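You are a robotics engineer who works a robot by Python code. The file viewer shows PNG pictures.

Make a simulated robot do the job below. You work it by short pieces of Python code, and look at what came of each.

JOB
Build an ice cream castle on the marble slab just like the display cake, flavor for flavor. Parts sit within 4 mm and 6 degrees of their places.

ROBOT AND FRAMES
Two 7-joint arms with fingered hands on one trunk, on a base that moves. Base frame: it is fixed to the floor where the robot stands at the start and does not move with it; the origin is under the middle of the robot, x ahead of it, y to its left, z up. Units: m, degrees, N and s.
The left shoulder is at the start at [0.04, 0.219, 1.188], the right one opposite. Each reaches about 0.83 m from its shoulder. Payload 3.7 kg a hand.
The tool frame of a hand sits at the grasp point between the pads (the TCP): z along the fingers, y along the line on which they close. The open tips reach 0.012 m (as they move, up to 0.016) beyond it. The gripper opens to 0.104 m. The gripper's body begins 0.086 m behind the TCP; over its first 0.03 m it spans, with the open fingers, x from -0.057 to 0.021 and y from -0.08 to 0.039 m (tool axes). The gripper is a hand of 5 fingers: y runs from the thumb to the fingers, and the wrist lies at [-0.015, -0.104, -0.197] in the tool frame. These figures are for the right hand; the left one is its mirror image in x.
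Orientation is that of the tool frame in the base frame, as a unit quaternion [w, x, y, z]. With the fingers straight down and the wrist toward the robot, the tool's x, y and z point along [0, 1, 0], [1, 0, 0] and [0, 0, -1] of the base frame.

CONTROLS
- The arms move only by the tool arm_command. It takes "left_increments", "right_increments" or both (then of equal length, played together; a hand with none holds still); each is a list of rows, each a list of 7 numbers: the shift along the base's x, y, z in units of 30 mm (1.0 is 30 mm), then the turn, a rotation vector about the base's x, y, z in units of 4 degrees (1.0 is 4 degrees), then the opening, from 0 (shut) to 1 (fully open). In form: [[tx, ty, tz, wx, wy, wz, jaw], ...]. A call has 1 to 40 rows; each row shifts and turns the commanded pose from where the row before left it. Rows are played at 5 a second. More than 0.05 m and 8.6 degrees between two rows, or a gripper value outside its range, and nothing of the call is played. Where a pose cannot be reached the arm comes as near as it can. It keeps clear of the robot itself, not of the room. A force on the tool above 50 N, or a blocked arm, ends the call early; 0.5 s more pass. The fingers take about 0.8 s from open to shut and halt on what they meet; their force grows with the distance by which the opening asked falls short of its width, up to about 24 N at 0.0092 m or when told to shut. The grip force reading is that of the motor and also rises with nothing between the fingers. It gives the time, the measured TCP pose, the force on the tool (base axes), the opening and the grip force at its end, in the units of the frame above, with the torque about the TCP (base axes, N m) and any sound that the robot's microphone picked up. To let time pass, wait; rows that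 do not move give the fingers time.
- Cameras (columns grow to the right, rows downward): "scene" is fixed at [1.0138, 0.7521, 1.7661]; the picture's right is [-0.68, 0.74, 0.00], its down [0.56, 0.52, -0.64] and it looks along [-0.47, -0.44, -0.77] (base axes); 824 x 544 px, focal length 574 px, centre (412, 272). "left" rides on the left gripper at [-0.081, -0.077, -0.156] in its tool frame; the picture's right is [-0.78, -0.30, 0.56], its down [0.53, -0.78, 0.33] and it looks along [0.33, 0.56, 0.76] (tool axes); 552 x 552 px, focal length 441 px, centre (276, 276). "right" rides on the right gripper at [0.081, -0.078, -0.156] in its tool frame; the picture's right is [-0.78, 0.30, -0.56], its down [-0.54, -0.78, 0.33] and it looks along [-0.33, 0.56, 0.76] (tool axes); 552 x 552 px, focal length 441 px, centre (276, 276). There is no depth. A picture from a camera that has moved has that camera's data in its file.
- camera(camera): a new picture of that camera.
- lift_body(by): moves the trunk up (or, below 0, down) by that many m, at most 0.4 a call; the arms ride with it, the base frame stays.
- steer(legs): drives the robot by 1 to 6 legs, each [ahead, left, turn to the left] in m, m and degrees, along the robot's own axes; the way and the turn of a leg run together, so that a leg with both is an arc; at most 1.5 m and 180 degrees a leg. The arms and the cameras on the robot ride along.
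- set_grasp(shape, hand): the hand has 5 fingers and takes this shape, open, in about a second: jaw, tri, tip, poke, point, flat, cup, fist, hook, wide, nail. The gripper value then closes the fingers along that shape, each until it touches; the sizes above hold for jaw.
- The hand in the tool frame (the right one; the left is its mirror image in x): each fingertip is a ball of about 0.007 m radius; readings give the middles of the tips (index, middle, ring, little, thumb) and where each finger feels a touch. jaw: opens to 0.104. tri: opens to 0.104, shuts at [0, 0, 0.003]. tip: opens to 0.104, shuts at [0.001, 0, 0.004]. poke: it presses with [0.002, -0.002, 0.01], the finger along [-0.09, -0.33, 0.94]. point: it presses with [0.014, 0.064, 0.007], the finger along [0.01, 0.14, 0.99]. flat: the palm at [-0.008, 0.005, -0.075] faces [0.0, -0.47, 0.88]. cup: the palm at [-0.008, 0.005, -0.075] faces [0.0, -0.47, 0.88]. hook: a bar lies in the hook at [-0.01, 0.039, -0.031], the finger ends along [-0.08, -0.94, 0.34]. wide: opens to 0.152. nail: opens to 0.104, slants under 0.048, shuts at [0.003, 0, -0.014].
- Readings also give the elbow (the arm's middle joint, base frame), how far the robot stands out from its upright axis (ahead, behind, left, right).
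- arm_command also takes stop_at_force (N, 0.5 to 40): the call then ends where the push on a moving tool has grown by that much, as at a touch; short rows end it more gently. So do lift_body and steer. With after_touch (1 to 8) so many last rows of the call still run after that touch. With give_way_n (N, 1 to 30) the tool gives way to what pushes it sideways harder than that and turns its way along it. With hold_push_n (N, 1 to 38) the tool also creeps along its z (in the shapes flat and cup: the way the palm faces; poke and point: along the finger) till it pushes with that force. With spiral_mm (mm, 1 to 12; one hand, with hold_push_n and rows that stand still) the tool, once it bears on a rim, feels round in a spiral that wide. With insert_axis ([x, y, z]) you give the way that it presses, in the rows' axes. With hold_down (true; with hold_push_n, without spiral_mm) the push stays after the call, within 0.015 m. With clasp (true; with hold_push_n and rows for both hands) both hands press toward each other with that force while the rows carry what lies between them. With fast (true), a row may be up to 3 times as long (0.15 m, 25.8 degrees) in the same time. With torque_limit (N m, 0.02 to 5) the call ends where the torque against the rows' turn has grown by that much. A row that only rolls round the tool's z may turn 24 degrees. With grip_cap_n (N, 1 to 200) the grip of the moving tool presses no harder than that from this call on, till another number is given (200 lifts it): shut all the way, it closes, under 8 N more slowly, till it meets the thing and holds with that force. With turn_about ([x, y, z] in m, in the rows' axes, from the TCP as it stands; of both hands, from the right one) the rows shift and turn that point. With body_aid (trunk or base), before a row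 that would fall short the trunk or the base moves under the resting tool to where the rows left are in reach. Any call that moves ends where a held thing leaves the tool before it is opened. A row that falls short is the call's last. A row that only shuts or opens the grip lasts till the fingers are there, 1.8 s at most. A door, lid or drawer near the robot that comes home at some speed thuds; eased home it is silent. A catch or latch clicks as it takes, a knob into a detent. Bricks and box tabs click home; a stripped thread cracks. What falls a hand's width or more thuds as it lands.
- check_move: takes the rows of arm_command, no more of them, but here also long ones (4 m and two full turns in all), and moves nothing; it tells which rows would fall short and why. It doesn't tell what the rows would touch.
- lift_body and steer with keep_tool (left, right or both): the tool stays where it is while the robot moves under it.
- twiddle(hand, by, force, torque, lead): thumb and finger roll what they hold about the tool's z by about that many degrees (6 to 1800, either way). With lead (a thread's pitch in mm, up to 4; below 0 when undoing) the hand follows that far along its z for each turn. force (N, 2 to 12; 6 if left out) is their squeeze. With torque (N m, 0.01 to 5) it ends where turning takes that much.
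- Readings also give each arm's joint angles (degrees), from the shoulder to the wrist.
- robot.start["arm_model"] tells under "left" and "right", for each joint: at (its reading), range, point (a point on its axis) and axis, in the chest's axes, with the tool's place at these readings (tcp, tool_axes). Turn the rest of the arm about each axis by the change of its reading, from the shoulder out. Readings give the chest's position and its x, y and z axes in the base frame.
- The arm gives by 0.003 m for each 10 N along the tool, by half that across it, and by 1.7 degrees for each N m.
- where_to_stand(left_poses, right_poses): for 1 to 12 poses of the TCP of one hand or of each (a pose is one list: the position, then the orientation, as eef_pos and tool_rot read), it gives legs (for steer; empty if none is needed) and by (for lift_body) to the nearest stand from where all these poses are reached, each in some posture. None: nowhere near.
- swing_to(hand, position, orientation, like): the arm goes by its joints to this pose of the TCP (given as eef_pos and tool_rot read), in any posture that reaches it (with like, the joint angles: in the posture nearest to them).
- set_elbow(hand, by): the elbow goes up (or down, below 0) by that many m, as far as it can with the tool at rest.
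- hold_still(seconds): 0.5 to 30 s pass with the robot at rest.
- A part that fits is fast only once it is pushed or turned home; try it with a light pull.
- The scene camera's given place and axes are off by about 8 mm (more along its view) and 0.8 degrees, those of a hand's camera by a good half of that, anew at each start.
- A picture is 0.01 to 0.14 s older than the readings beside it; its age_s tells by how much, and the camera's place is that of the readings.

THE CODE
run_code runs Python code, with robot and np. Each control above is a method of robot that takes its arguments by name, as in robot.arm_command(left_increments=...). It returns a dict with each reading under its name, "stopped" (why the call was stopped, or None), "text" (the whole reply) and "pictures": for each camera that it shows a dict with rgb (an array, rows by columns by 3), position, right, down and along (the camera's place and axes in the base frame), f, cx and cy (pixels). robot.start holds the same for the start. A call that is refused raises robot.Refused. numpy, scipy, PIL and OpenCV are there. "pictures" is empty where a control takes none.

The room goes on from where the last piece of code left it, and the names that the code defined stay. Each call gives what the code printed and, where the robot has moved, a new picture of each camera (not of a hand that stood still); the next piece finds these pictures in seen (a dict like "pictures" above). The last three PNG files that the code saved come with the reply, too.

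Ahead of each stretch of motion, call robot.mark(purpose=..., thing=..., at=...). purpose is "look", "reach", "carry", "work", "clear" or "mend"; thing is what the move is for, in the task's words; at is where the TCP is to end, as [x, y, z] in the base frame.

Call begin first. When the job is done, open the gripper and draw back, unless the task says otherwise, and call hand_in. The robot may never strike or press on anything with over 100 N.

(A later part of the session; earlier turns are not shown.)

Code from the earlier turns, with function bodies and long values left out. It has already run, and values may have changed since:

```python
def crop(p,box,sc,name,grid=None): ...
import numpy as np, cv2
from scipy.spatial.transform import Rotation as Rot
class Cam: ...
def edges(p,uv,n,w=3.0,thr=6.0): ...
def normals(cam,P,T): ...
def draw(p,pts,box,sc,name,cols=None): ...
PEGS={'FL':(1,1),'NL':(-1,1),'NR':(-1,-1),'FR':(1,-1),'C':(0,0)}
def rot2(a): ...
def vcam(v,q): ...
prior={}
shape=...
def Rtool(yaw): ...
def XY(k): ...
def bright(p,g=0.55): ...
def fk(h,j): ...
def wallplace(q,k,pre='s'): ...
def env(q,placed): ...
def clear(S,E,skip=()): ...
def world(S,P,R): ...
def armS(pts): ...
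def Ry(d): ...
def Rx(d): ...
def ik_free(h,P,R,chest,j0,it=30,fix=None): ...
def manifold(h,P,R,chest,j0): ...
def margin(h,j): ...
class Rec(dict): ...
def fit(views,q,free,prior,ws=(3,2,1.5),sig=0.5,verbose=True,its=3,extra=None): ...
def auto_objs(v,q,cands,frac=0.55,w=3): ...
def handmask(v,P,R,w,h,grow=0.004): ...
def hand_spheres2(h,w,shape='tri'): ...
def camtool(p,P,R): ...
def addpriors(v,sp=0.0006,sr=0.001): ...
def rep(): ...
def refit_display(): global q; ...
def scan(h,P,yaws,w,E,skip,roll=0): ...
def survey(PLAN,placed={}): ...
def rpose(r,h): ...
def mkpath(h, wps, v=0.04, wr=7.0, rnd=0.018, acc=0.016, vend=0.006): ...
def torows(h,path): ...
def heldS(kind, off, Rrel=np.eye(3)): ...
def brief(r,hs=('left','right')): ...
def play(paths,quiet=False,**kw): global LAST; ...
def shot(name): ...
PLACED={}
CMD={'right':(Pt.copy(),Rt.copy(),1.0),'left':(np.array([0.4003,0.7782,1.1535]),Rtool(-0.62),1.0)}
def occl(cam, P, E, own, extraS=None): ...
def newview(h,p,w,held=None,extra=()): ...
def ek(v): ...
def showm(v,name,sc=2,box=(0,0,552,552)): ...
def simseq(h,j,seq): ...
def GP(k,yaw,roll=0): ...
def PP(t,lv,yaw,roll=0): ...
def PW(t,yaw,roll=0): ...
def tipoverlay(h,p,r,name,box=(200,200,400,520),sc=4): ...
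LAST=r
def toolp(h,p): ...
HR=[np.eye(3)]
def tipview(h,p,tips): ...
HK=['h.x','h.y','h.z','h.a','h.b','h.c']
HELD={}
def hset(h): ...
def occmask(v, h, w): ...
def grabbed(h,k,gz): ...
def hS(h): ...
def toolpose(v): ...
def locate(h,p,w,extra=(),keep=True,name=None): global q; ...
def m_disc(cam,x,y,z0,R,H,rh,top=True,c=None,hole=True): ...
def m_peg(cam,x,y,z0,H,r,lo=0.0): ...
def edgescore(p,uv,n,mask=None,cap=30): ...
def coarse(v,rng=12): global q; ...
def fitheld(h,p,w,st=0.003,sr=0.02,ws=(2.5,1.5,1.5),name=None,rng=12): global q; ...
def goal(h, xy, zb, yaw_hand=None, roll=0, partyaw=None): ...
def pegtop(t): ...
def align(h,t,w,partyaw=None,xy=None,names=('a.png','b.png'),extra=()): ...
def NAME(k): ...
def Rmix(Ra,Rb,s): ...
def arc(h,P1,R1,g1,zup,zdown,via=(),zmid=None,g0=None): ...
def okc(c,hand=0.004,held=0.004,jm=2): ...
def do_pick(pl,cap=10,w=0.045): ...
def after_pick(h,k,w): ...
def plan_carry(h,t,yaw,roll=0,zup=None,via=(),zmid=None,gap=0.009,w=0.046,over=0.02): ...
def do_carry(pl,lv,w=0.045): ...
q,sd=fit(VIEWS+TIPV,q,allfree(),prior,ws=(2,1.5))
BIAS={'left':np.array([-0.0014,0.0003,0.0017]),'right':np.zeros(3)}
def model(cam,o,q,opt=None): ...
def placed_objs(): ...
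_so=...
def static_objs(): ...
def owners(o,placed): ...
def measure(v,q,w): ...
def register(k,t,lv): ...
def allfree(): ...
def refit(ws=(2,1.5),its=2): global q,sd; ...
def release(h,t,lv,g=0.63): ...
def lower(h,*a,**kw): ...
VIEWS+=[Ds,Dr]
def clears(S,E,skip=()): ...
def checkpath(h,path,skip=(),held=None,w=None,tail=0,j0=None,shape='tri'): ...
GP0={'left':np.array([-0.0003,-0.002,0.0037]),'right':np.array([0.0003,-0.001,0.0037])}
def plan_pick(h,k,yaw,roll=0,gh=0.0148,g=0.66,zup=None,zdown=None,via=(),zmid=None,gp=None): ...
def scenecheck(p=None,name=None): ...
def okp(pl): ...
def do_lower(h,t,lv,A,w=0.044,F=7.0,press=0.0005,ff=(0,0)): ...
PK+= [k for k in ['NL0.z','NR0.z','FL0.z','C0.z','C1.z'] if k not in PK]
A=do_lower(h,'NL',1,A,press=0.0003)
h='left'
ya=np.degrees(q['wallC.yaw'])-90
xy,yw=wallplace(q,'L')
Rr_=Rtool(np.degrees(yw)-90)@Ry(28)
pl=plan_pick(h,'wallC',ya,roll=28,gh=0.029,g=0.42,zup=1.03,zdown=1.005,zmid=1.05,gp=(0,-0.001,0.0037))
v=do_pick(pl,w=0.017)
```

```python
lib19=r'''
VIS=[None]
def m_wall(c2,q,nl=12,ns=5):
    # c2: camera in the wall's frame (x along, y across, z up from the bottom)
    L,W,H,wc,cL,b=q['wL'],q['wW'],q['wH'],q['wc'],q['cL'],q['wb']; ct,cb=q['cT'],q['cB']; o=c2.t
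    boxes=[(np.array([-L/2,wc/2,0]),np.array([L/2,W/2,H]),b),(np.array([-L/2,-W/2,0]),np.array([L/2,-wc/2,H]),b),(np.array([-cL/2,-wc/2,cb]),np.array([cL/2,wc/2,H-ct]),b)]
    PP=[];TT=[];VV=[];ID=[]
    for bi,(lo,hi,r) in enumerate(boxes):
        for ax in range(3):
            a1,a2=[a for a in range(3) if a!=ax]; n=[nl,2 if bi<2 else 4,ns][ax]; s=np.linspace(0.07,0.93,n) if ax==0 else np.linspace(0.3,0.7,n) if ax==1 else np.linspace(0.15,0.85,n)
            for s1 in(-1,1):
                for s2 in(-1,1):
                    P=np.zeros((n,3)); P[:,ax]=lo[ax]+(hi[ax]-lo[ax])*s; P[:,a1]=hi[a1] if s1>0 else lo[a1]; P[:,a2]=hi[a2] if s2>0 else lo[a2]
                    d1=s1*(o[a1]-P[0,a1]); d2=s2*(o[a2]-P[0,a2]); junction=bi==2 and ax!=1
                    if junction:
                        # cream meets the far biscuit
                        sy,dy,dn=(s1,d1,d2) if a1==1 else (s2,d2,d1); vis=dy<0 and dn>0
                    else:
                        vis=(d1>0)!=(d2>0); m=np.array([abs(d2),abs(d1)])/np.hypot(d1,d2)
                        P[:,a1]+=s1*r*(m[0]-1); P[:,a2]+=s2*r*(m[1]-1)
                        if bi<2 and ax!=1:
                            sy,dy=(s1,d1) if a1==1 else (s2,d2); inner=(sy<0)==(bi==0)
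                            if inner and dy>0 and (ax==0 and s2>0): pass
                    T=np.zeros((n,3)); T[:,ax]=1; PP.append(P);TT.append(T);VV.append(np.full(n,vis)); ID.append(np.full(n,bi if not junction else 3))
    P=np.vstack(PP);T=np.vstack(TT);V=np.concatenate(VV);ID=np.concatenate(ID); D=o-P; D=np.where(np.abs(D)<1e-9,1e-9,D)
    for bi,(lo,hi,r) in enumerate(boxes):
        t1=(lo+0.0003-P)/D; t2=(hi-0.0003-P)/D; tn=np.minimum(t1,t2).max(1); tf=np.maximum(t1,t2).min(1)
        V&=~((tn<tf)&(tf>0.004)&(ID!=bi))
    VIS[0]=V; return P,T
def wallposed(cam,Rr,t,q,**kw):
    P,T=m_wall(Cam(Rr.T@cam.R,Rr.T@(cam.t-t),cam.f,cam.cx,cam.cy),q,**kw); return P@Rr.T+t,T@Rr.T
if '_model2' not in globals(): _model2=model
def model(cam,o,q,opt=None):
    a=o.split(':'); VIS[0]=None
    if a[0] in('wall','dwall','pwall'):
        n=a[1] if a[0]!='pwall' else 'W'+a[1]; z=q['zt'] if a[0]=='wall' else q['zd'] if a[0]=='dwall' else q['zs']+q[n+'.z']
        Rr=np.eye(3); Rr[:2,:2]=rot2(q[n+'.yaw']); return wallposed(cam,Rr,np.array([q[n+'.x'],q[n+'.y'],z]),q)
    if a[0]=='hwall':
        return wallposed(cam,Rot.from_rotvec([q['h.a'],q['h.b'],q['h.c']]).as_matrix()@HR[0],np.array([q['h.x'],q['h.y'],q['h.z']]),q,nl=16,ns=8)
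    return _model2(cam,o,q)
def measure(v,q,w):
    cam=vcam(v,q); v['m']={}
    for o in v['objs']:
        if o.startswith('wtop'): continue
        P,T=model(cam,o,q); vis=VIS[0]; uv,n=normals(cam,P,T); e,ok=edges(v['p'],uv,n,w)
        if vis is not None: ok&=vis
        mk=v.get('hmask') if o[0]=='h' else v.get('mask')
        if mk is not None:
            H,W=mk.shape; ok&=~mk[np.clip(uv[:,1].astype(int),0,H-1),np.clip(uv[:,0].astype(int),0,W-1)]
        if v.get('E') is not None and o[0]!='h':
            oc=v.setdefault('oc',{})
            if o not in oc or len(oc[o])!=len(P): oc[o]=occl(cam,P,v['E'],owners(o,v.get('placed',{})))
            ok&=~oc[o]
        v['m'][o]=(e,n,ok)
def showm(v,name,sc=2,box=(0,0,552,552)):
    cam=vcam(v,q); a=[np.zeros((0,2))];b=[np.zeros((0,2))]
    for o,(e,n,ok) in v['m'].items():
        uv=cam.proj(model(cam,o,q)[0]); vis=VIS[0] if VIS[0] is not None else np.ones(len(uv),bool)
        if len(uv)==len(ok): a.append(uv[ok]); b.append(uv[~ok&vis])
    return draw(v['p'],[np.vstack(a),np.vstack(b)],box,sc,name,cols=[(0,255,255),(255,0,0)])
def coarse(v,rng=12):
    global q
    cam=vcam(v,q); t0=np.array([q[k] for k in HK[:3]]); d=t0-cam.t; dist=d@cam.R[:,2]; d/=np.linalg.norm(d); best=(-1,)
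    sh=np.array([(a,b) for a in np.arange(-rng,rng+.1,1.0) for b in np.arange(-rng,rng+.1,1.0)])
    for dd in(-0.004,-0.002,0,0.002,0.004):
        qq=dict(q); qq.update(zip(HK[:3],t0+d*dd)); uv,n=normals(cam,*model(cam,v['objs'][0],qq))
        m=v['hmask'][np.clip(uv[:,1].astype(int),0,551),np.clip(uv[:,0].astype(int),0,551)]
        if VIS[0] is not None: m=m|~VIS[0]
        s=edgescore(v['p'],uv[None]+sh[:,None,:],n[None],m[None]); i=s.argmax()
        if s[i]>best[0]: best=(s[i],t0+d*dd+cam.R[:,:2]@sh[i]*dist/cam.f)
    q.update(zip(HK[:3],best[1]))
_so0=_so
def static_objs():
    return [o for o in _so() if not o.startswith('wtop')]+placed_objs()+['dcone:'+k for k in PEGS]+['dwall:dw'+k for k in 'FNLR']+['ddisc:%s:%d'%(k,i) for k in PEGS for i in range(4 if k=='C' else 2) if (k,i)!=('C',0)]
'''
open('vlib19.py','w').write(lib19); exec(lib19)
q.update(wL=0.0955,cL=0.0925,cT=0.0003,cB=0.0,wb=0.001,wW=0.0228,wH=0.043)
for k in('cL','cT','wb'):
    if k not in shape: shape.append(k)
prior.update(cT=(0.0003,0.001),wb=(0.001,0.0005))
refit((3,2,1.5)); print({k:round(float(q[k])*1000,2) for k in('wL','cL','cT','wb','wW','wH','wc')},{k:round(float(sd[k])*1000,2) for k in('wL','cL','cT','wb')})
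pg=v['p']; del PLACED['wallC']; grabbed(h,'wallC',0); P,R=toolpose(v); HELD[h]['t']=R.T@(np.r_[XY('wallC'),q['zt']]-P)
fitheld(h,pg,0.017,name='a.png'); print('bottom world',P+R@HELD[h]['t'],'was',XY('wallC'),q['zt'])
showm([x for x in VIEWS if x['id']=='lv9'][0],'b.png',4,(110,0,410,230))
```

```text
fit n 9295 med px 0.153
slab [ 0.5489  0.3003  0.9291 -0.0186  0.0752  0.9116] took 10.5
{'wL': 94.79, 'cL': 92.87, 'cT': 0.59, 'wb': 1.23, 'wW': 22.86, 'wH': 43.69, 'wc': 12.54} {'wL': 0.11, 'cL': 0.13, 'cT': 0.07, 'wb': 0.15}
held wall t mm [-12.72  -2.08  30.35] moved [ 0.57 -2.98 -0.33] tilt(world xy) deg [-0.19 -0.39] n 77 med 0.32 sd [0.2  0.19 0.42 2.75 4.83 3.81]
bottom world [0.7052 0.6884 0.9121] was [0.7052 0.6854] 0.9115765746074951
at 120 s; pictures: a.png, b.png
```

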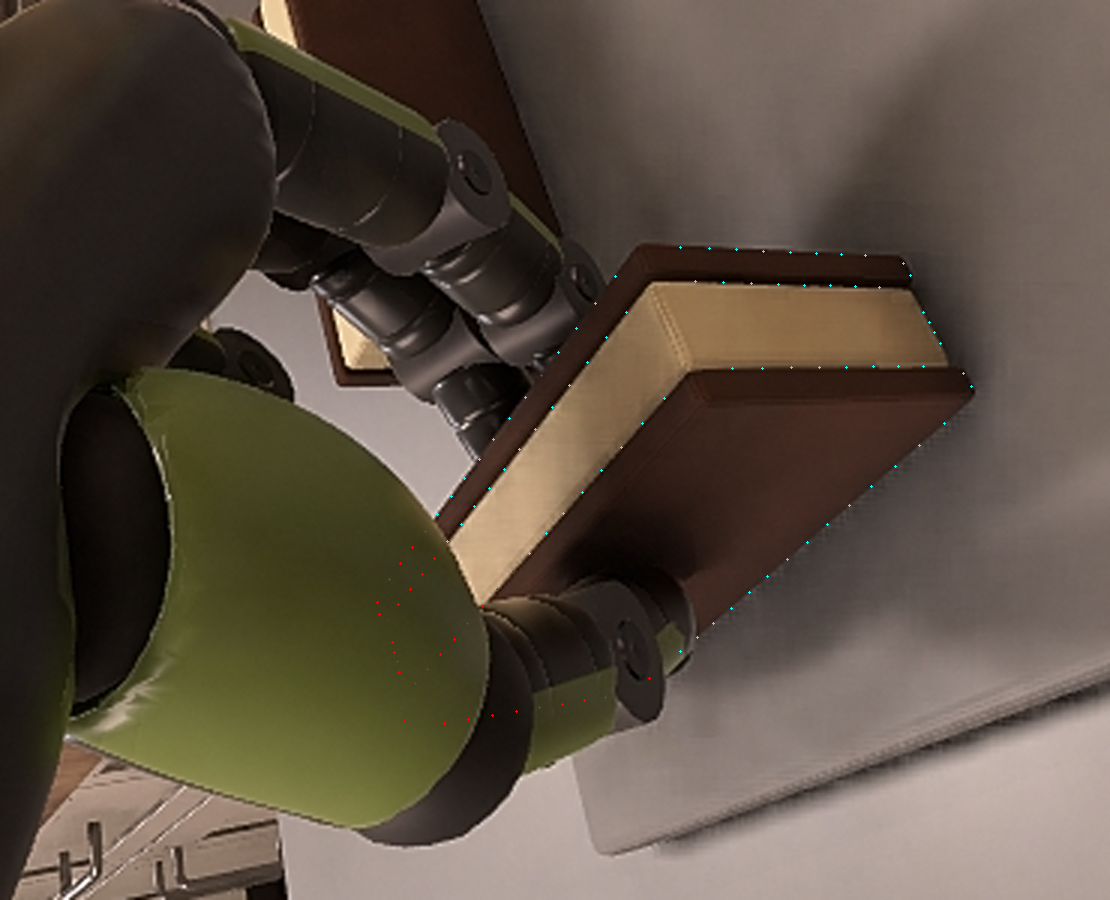

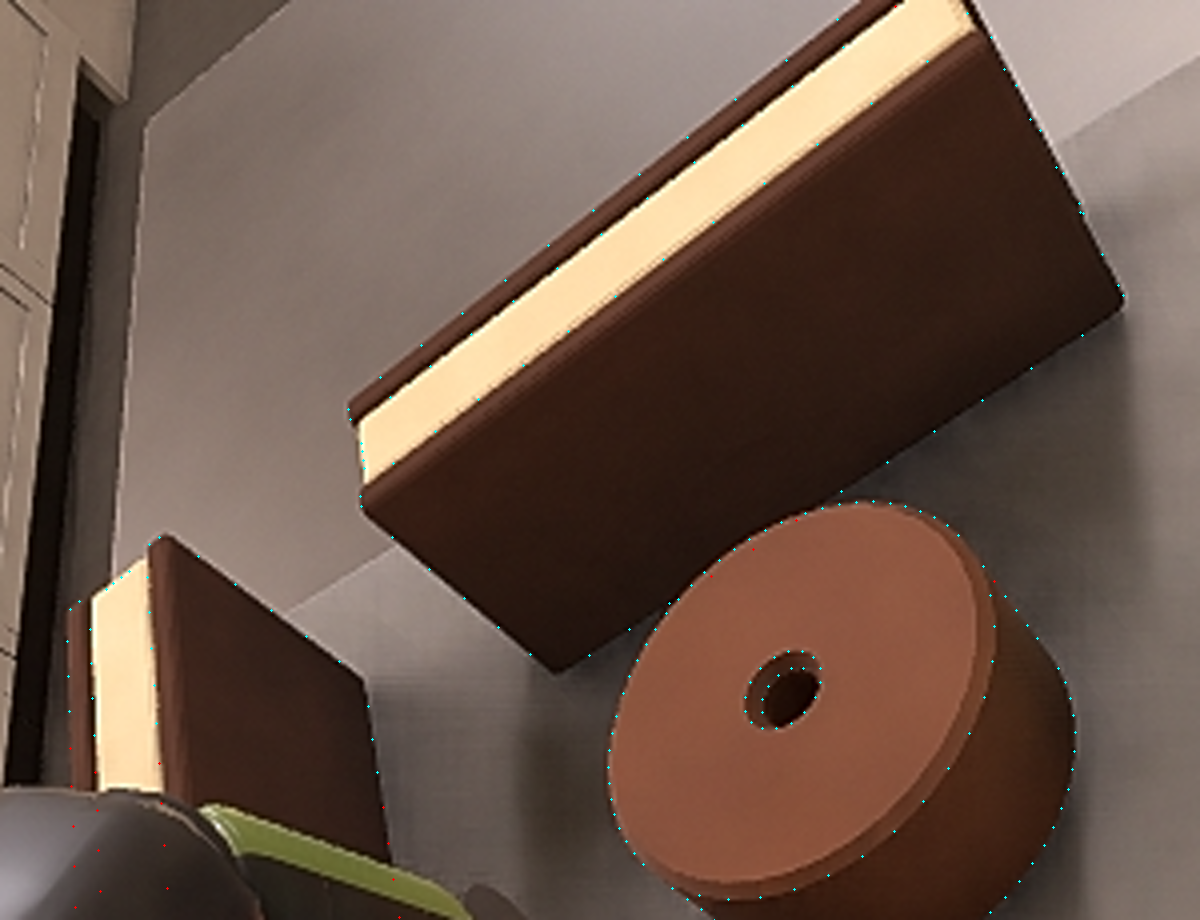

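```python
lib20=r'''
WN={'L':'left','R':'right','F':'far','N':'near'}
def plan_wall(h,t,zup,via=(),zmid=None,gap=0.007,over=0.028):
    xy,yw=wallplace(q,t); H=HELD[h]; cur=np.degrees(np.arctan2(*(CMD[h][1]@H['R'])[1::-1,0])); yw=np.degrees(yw)
    want={'L':-90,'R':90,'F':0,'N':0}[t]; best=None
    for k in(-360,-180,0,180,360):
        P1,R1=goal(h,xy,q['zs']+2*q['H']+gap,partyaw=yw+k); hy=np.degrees(np.arctan2(R1[1,1],R1[0,1]))
        if best is None or abs(hy-want)<best[0]-1e-6: best=(abs(hy-want),P1,R1,yw+k)
    _,P1,R1,py=best; P1=P1-BIAS[h]
    p=arc(h,P1,R1,0.0,zup,P1[2]+over,via,zmid); c=checkpath(h,p,held=hS(h),w=0.02)
    tx=robot.check_move(**{h+'_increments':torows(h,p)})['text'].split('\n')[0]; print(tx)
    return dict(h=h,t=t,p=p,c=c,py=py,reach='every row is in reach' in tx)
def walloff(t,A):
    xy,yw=wallplace(q,t); d=rot2(-yw)@(A[0][:2]-xy); y=(np.degrees(np.arctan2(A[1][1,0],A[1][0,0])-yw)+90)%180-90
    print('wall along/across mm',np.round(d*1000,2),'yaw err',round(float(y),2),'height over slab mm',round(float(A[0][2]-q['zs'])*1000,2))
def do_wall(pl):
    h,t,p=pl['h'],pl['t'],pl['p']; H=HELD[h]; xy,yw=wallplace(q,t)
    robot.mark(purpose='carry',thing='ice cream sandwich wall to the '+WN[t]+' side, between the towers',at=[*map(float,np.r_[xy,q['zs']]-p[-1][1]@H['t'])])
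    r=play({h:p}); assert not r['stopped']
    A=align(h,t,0.017,xy=xy); walloff(t,A); return A
def wall_lower(pl,A,press=0.0002,F=4):
    h,t=pl['h'],pl['t']; xy,yw=wallplace(q,t); b,Rw=A[:2]
    assert np.linalg.norm(b[:2]-xy)<0.006 and np.linalg.norm(Rw[:2,2])<0.08
    r=lower(h,b,Rw,xy,q['zs']-press,q['zs']+2*q['H'],partyaw=pl['py'],F=F)
    A=align(h,t,0.017,xy=xy); walloff(t,A); return A
'''
open('vlib20.py','w').write(lib20); exec(lib20)
BIAS[h]=np.array([-0.0015,0.0003,0.0005])
pl=plan_wall(h,'L',zup=1.0,via=[(0.585,0.47,1.05)])
assert okc(pl['c']) and pl['reach']
A=do_wall(pl)
```

```text
check left 14 rows; hand: wallB 22@0,pegC 27@13,mintA 37@13; arm: coneE 120@0; held: pinkB 10@13,mintB 10@13; other: right 318@0; jmargin 32 elbow [0.31 0.72 1.16] j [82, 51, -78, 112, 86, -52, -39]
every row is in reach
left t 123.4 pos [0.5477 0.3716 1.0224] err mm [-1.2 -1.7  2.1] rot err [0.4 0.1 0. ] F [-0.3, -0.6, -1.0] open 0.0164 grip 9.8 elb [0.31 0.72 1.17] j [83, 51, -78, 112, 86, -53, -37]
  | left_touch: [[-0.0094, 0.01, 0.0044], [0.0084, 0.0101, 0.0026], -, -, [-0.0008, -0.0132, 0.0032]]
  | left joints allow a turn about the tool's z of: [170.0, -110.0]
held wall t mm [-12.53  -2.5   30.16] moved [ 0.19 -0.42 -0.19] tilt(world xy) deg [-1.44  0.43] n 75 med 0.29 sd [0.17 0.22 0.45 2.87 4.81 4.01]
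view lv29 n 829 med 0.17 tool-cmd mm [-2.43 -1.1   0.91] rot [0.25 0.07 0.12] tool-read [-1.2  0.6 -1.2] sd [0.07 0.05 0.08 0.2  0.29 0.14]
bottom [0.5494 0.3746 0.9887] off mm [-0.9  -0.83] tilt [-1.38  0.18] yaw -1.72
wall along/across mm [-0.88 -0.85] yaw err -0.66 height over slab mm 59.58
at 123 s; pictures: scene, left, a.png, b.png
```

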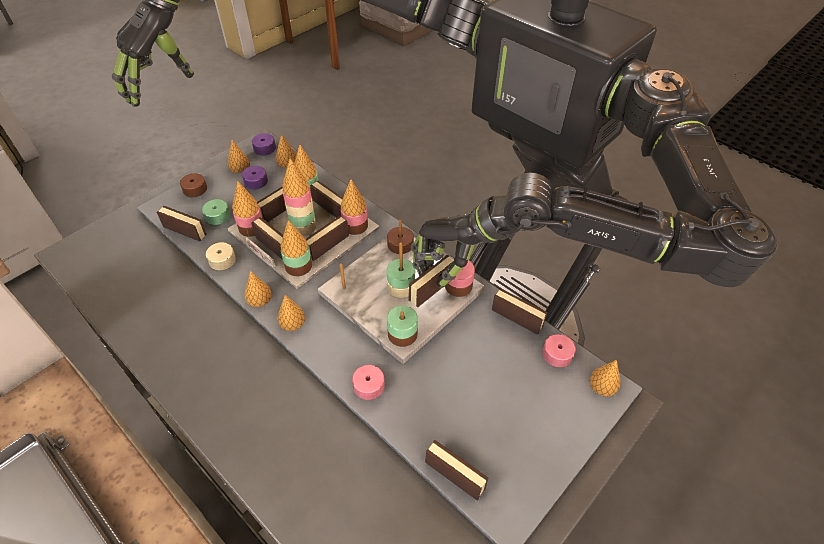

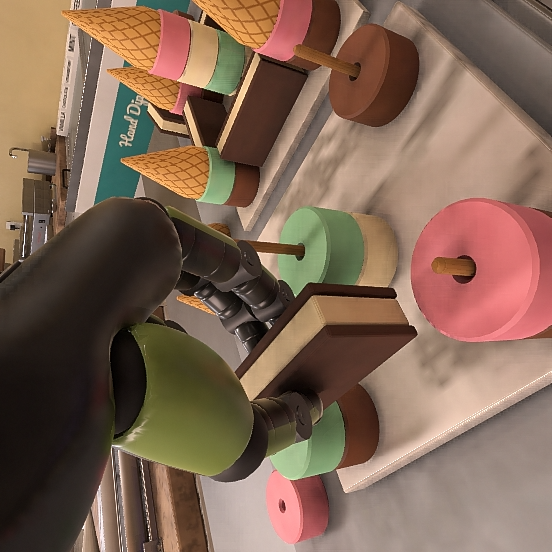

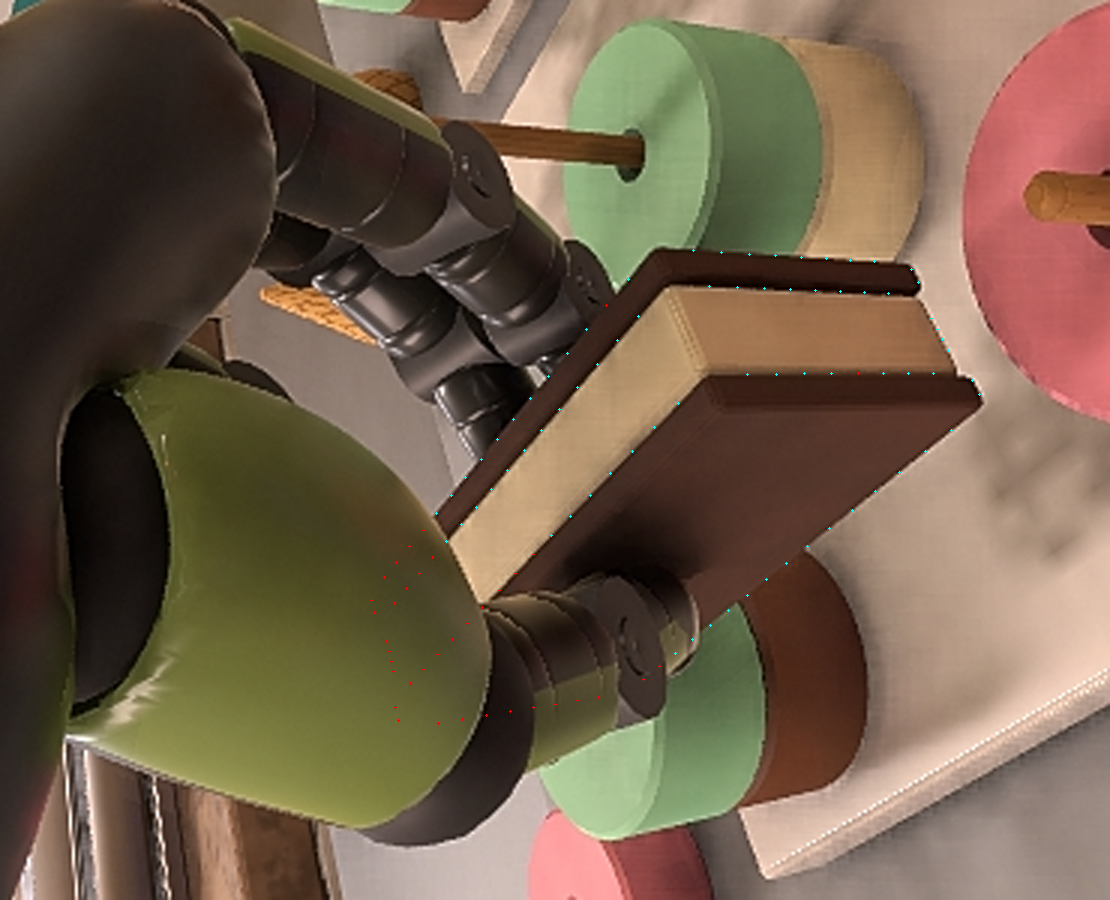

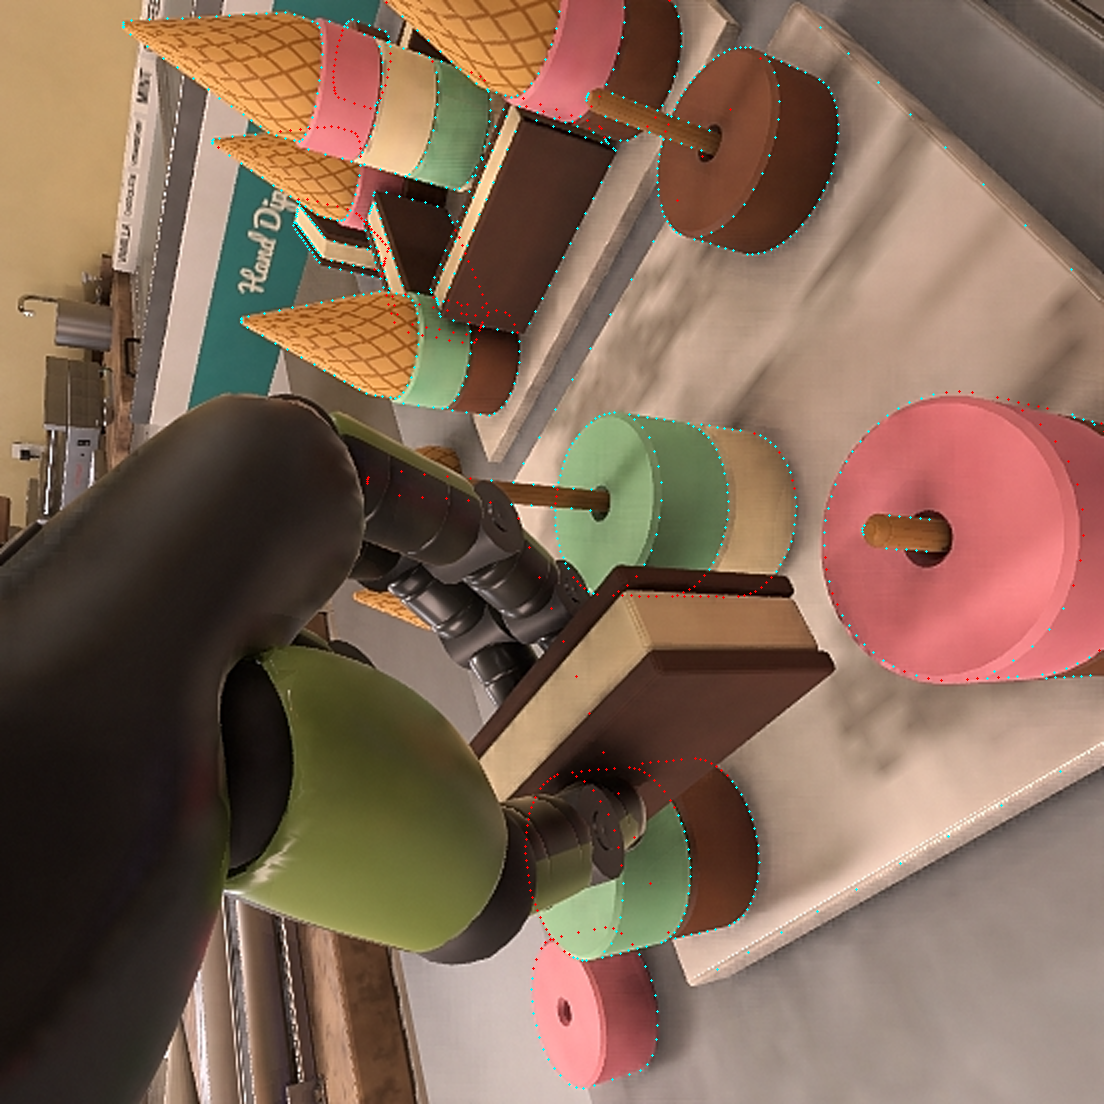

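```python
A=wall_lower(pl,A,press=0.0004)
```

```text
left t 126.7 pos [0.55   0.3726 0.9637] err mm [-0.6 -1.4  3.3] rot err [ 0.4  0.  -0. ] F [0.6, 0.2, 1.0] open 0.0162 grip 9.9 elb [0.31 0.72 1.14] j [79, 50, -83, 111, 82, -47, -38]
  | left_touch: [[-0.0091, 0.0096, 0.004], [0.0082, 0.0096, 0.0027], -, -, [-0.0011, -0.0135, 0.0032]]
  | left joints allow a turn about the tool's z of: [180.0, -150.0]
held wall t mm [-14.03  -2.25  29.43] moved [-1.49  0.25 -0.73] tilt(world xy) deg [0.   0.56] n 46 med 0.18 sd [0.57 0.19 0.5  4.13 9.57 5.9 ]
view lv30 n 553 med 0.18 tool-cmd mm [-0.56 -1.29  2.11] rot [ 0.32 -0.04 -0.04] tool-read [ 0.   0.1 -1.2] sd [0.06 0.04 0.08 0.23 0.33 0.16]
bottom [0.5506 0.375  0.9299] off mm [ 0.28 -0.41] tilt [-0.04  0.24] yaw -1.6
wall along/across mm [ 0.29 -0.4 ] yaw err -0.53 height over slab mm 0.79
at 127 s; pictures: scene, left, a.png, b.png
```

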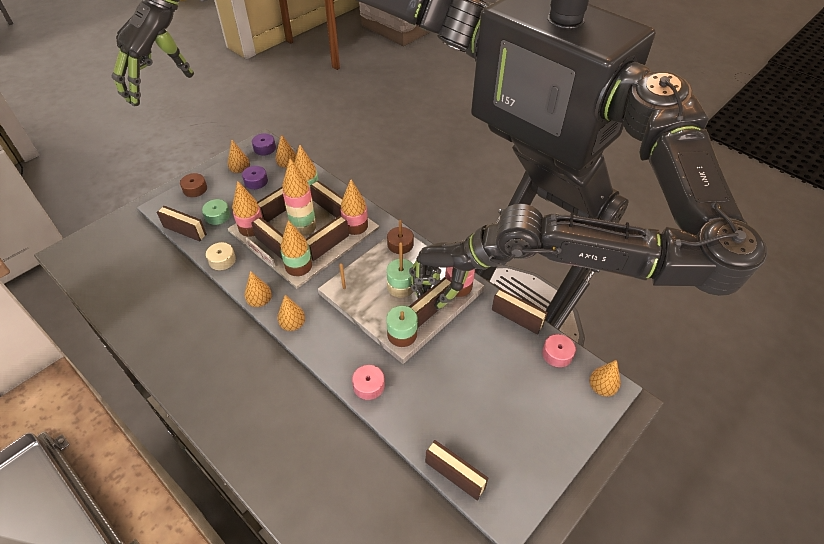

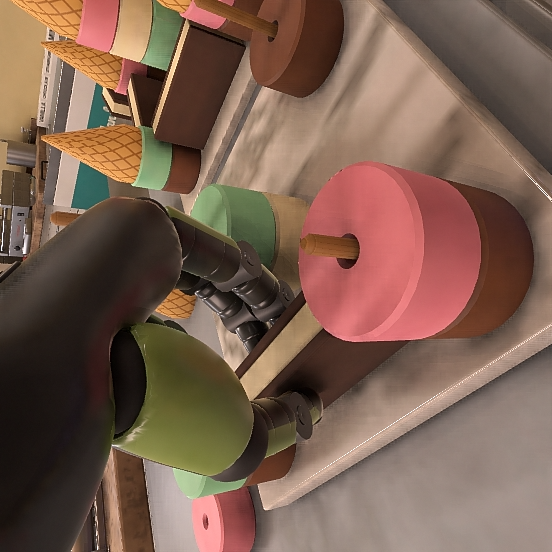

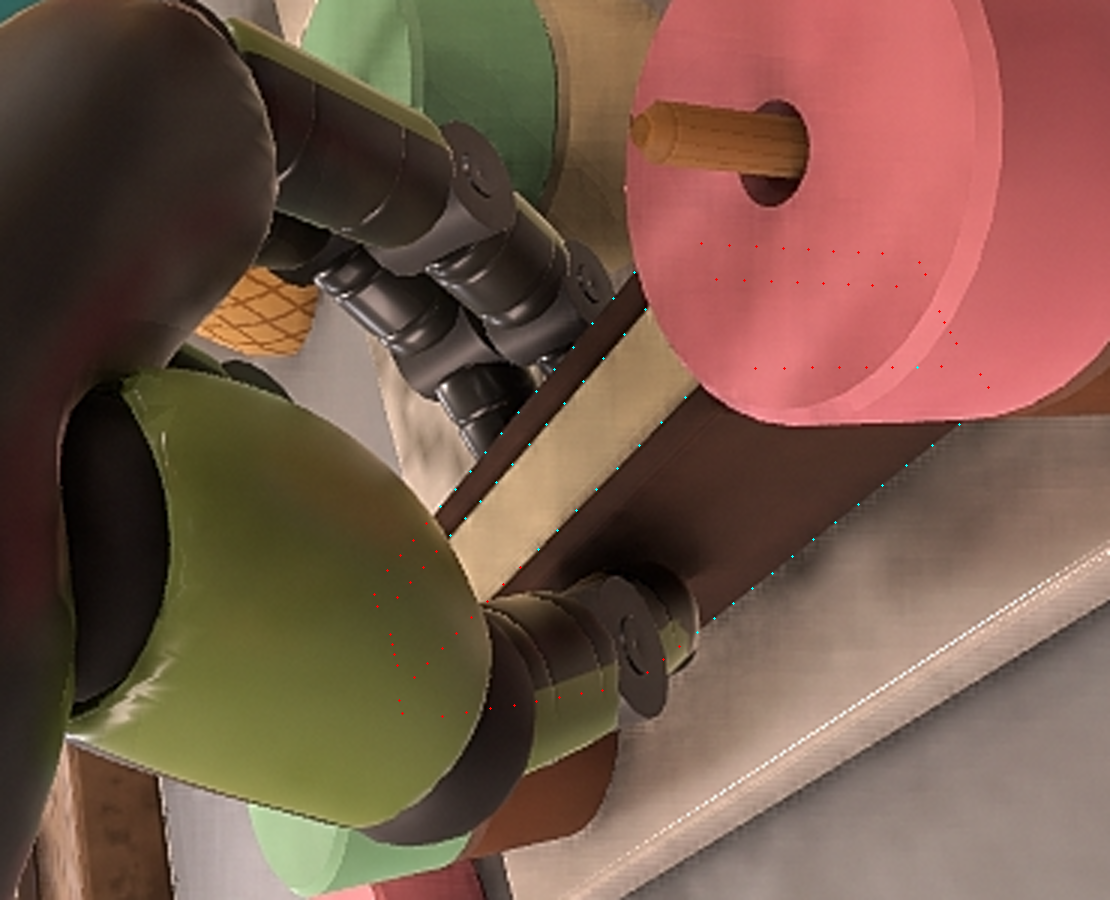

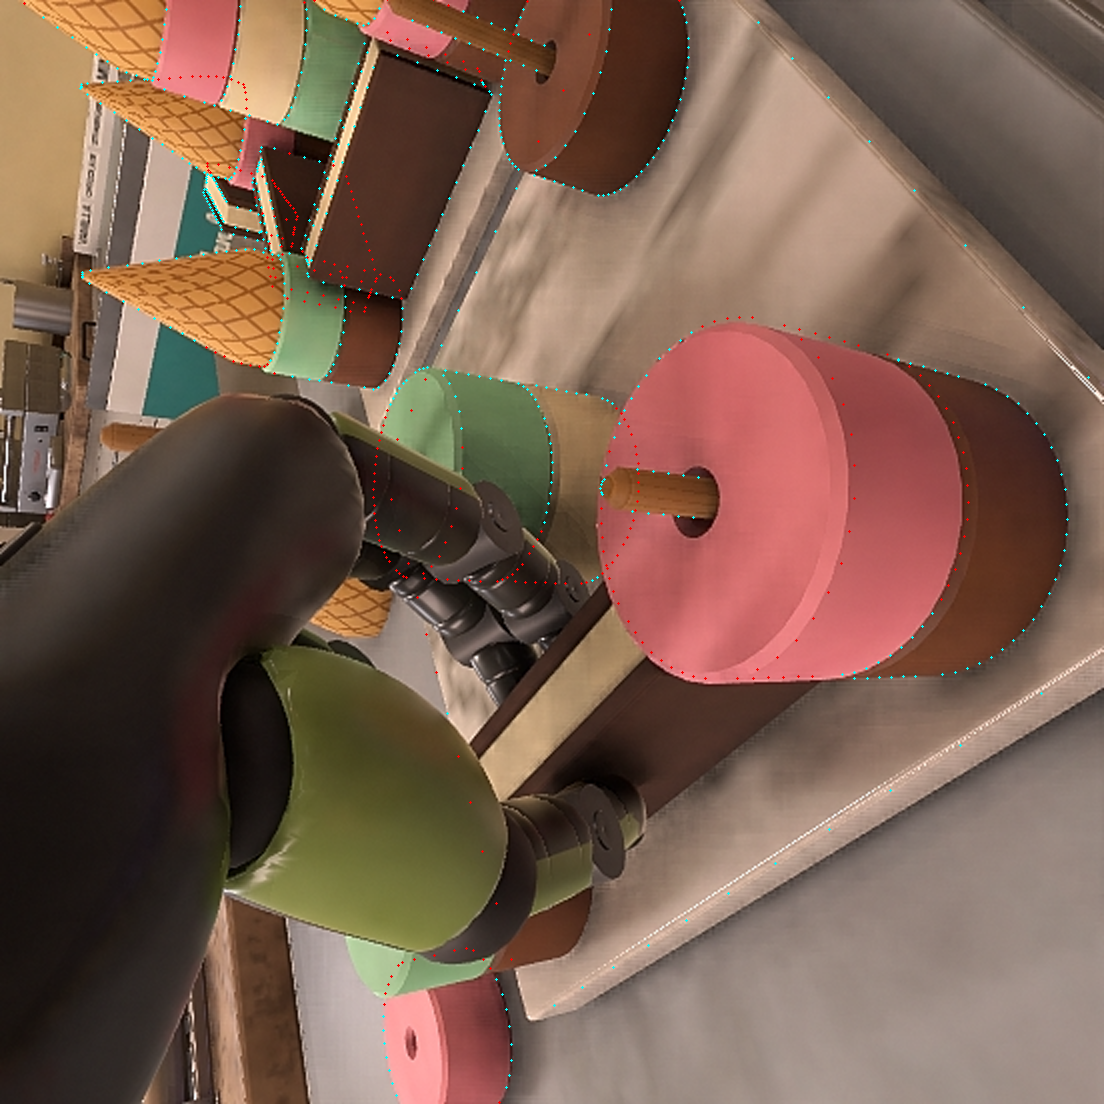

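```python
h='left'
release(h,'L',0,0.33)
q['NL1.x'],q['NL1.y']=XY('NL')+[0.0006,0.0006]
refit((3,2,1.5))
GP0['right']=np.array([0.0008,-0.0018,0.0037]); BIAS['left']=np.array([-0.001,-0.0005,0.001])
ya=np.degrees(q['wallA.yaw'])-90
GA=np.r_[XY('wallA'),q['zt']+0.029]-Rtool(ya)@[0,-0.001,0.0037]
pL=arc('left',GA+[0,0,0.075],Rtool(ya),0.44,1.04,0,via=[(0.50,0.45,1.05)]); cL_=checkpath('left',pL)
print(robot.check_move(left_increments=torows('left',pL+mkpath('left',[(GA,Rtool(ya),0.44)])[-1:]))['text'].split('\n')[0])
pl=plan_pick('right','chocD',0,zup=0,zdown=1.02)
```

```text
released wallC 0.0335 [-0.8, 5.8, 1.4] t 128.2
fit n 10752 med px 0.153
slab [ 0.5491  0.3002  0.9293 -0.0187  0.0751  0.9116] took 11.7
check left 19 rows; hand: wallC 3@0,mintA 7@0,vanA 16@0; arm: pegNL 142@0; other: right 318@0; jmargin 5 elbow [0.25 0.77 1.18] j [88, 65, -79, 139, 60, -90, 79]
every row is in reach
check right 9 rows; hand: wallD 43@8,coneC 44@8,purA 65@8; arm: coneC 104@8; other: left 318@0; jmargin 34 elbow [ 0.26 -0.22  1.19] j [97, 62, -113, 63, 102, -39, -2]
own part clr 5.7 | every row is in reach
at 128 s; pictures: scene, left
```

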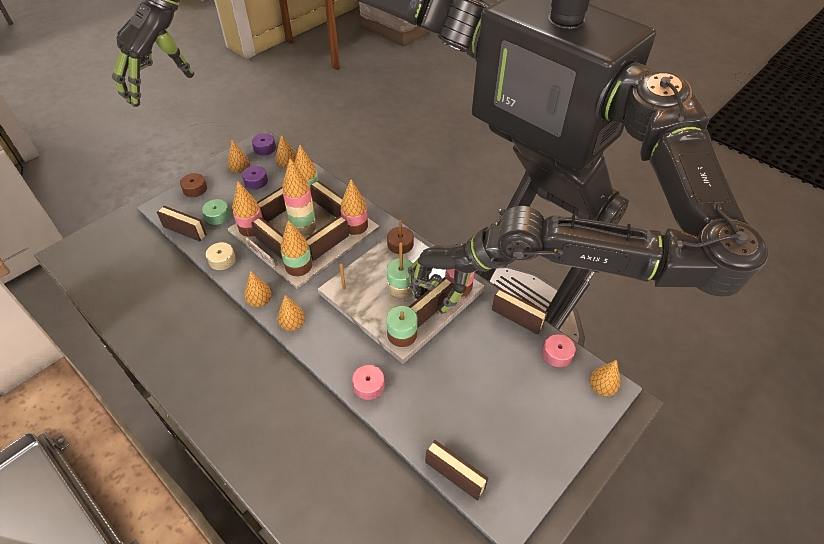

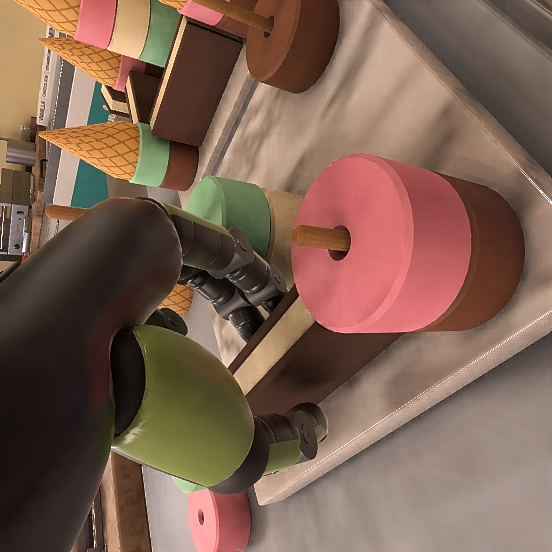

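```python
print(LAST['text'])
v,P,R=locate('left',seen['left'],0.0335,keep=True,name='a.png')
crop(bright(seen['left'],0.7),(170,160,340,380),5,'b.png',10)
crop(bright(seen['scene'],0.7),(375,225,495,350),8,'c.png',10)
print(R.T@(np.r_[XY('C'),q['zs']+2*q['H']-0.0015]-P), R.T@(np.r_[wallplace(q,'L')[0],q['zs']+0.029]-P))
```

```text
time_s: 128.2
left_eef_pos: [0.5519, 0.3754, 0.9612]
left_tool_rot: [-0.001, 0.974, 0.002, 0.228]
left_force: [-0.8, 5.8, 1.4]
left_mean force: [-0.29, 2.83, 0.95]
left_moment: [-0.16, 0.03, -0.04]
left_opening: 0.0335
left_finger_force: 0.0
left_shape: tri
left_fingertips: [[-0.0093, 0.0238, 0.0035], [0.0089, 0.0229, 0.0031], [0.0251, -0.0078, -0.0561], [0.0372, -0.0085, -0.0618], [-0.0001, -0.0254, 0.0034]]
left_touch: [-, [0.0081, 0.0516, -0.0173], -, -, -]
left_joint angles: [79.0, 50.5, -82.8, 110.5, 82.2, -47.0, -38.5]
left_elbow: [0.3105, 0.7223, 1.1443]
right_eef_pos: [0.6413, -0.2182, 1.1703]
right_tool_rot: [0.002, 0.706, 0.708, -0.002]
right_force: [-0.3, 0.5, -1.0]
right_mean force: [-0.25, 0.13, -0.24]
right_moment: [0.03, -0.02, 0.02]
right_opening: 0.102
right_finger_force: 0.1
right_shape: tri
right_fingertips: [[0.0086, 0.0586, 0.0039], [-0.0089, 0.0591, 0.004], [-0.0252, -0.0073, -0.0546], [-0.036, -0.0089, -0.0608], [0.0, -0.0603, 0.0021]]
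right_joint angles: [121.9, 55.5, -108.2, 54.5, 101.3, -70.0, -3.3]
right_elbow: [0.255, -0.1983, 1.2817]
left joints allow a turn about the tool's z of: [180.0, -150.0]
trunk travel left (down, up): [-0.421, 0.05]
robot x, y, heading: [0.0541, 0.275, -0.7]
stands out: [0.671, 0.33, 0.519, 0.548]
chest position: [0.0549, 0.275, 1.1812]
chest axes: [[0.9999, -0.0099, -0.0023], [0.0099, 1.0, -0.0003], [0.0023, 0.0002, 1.0]]
view lv31 n 593 med 0.17 tool-cmd mm [-0.09  1.99  0.09] rot [0.22 0.07 0.07] tool-read [-1.4  0.6 -0.7] sd [0.05 0.03 0.06 0.2  0.31 0.14]
[ 0.007   0.0758 -0.0181] [-0.001   0.0007  0.002 ]
at 128 s; pictures: a.png, b.png, c.png
```

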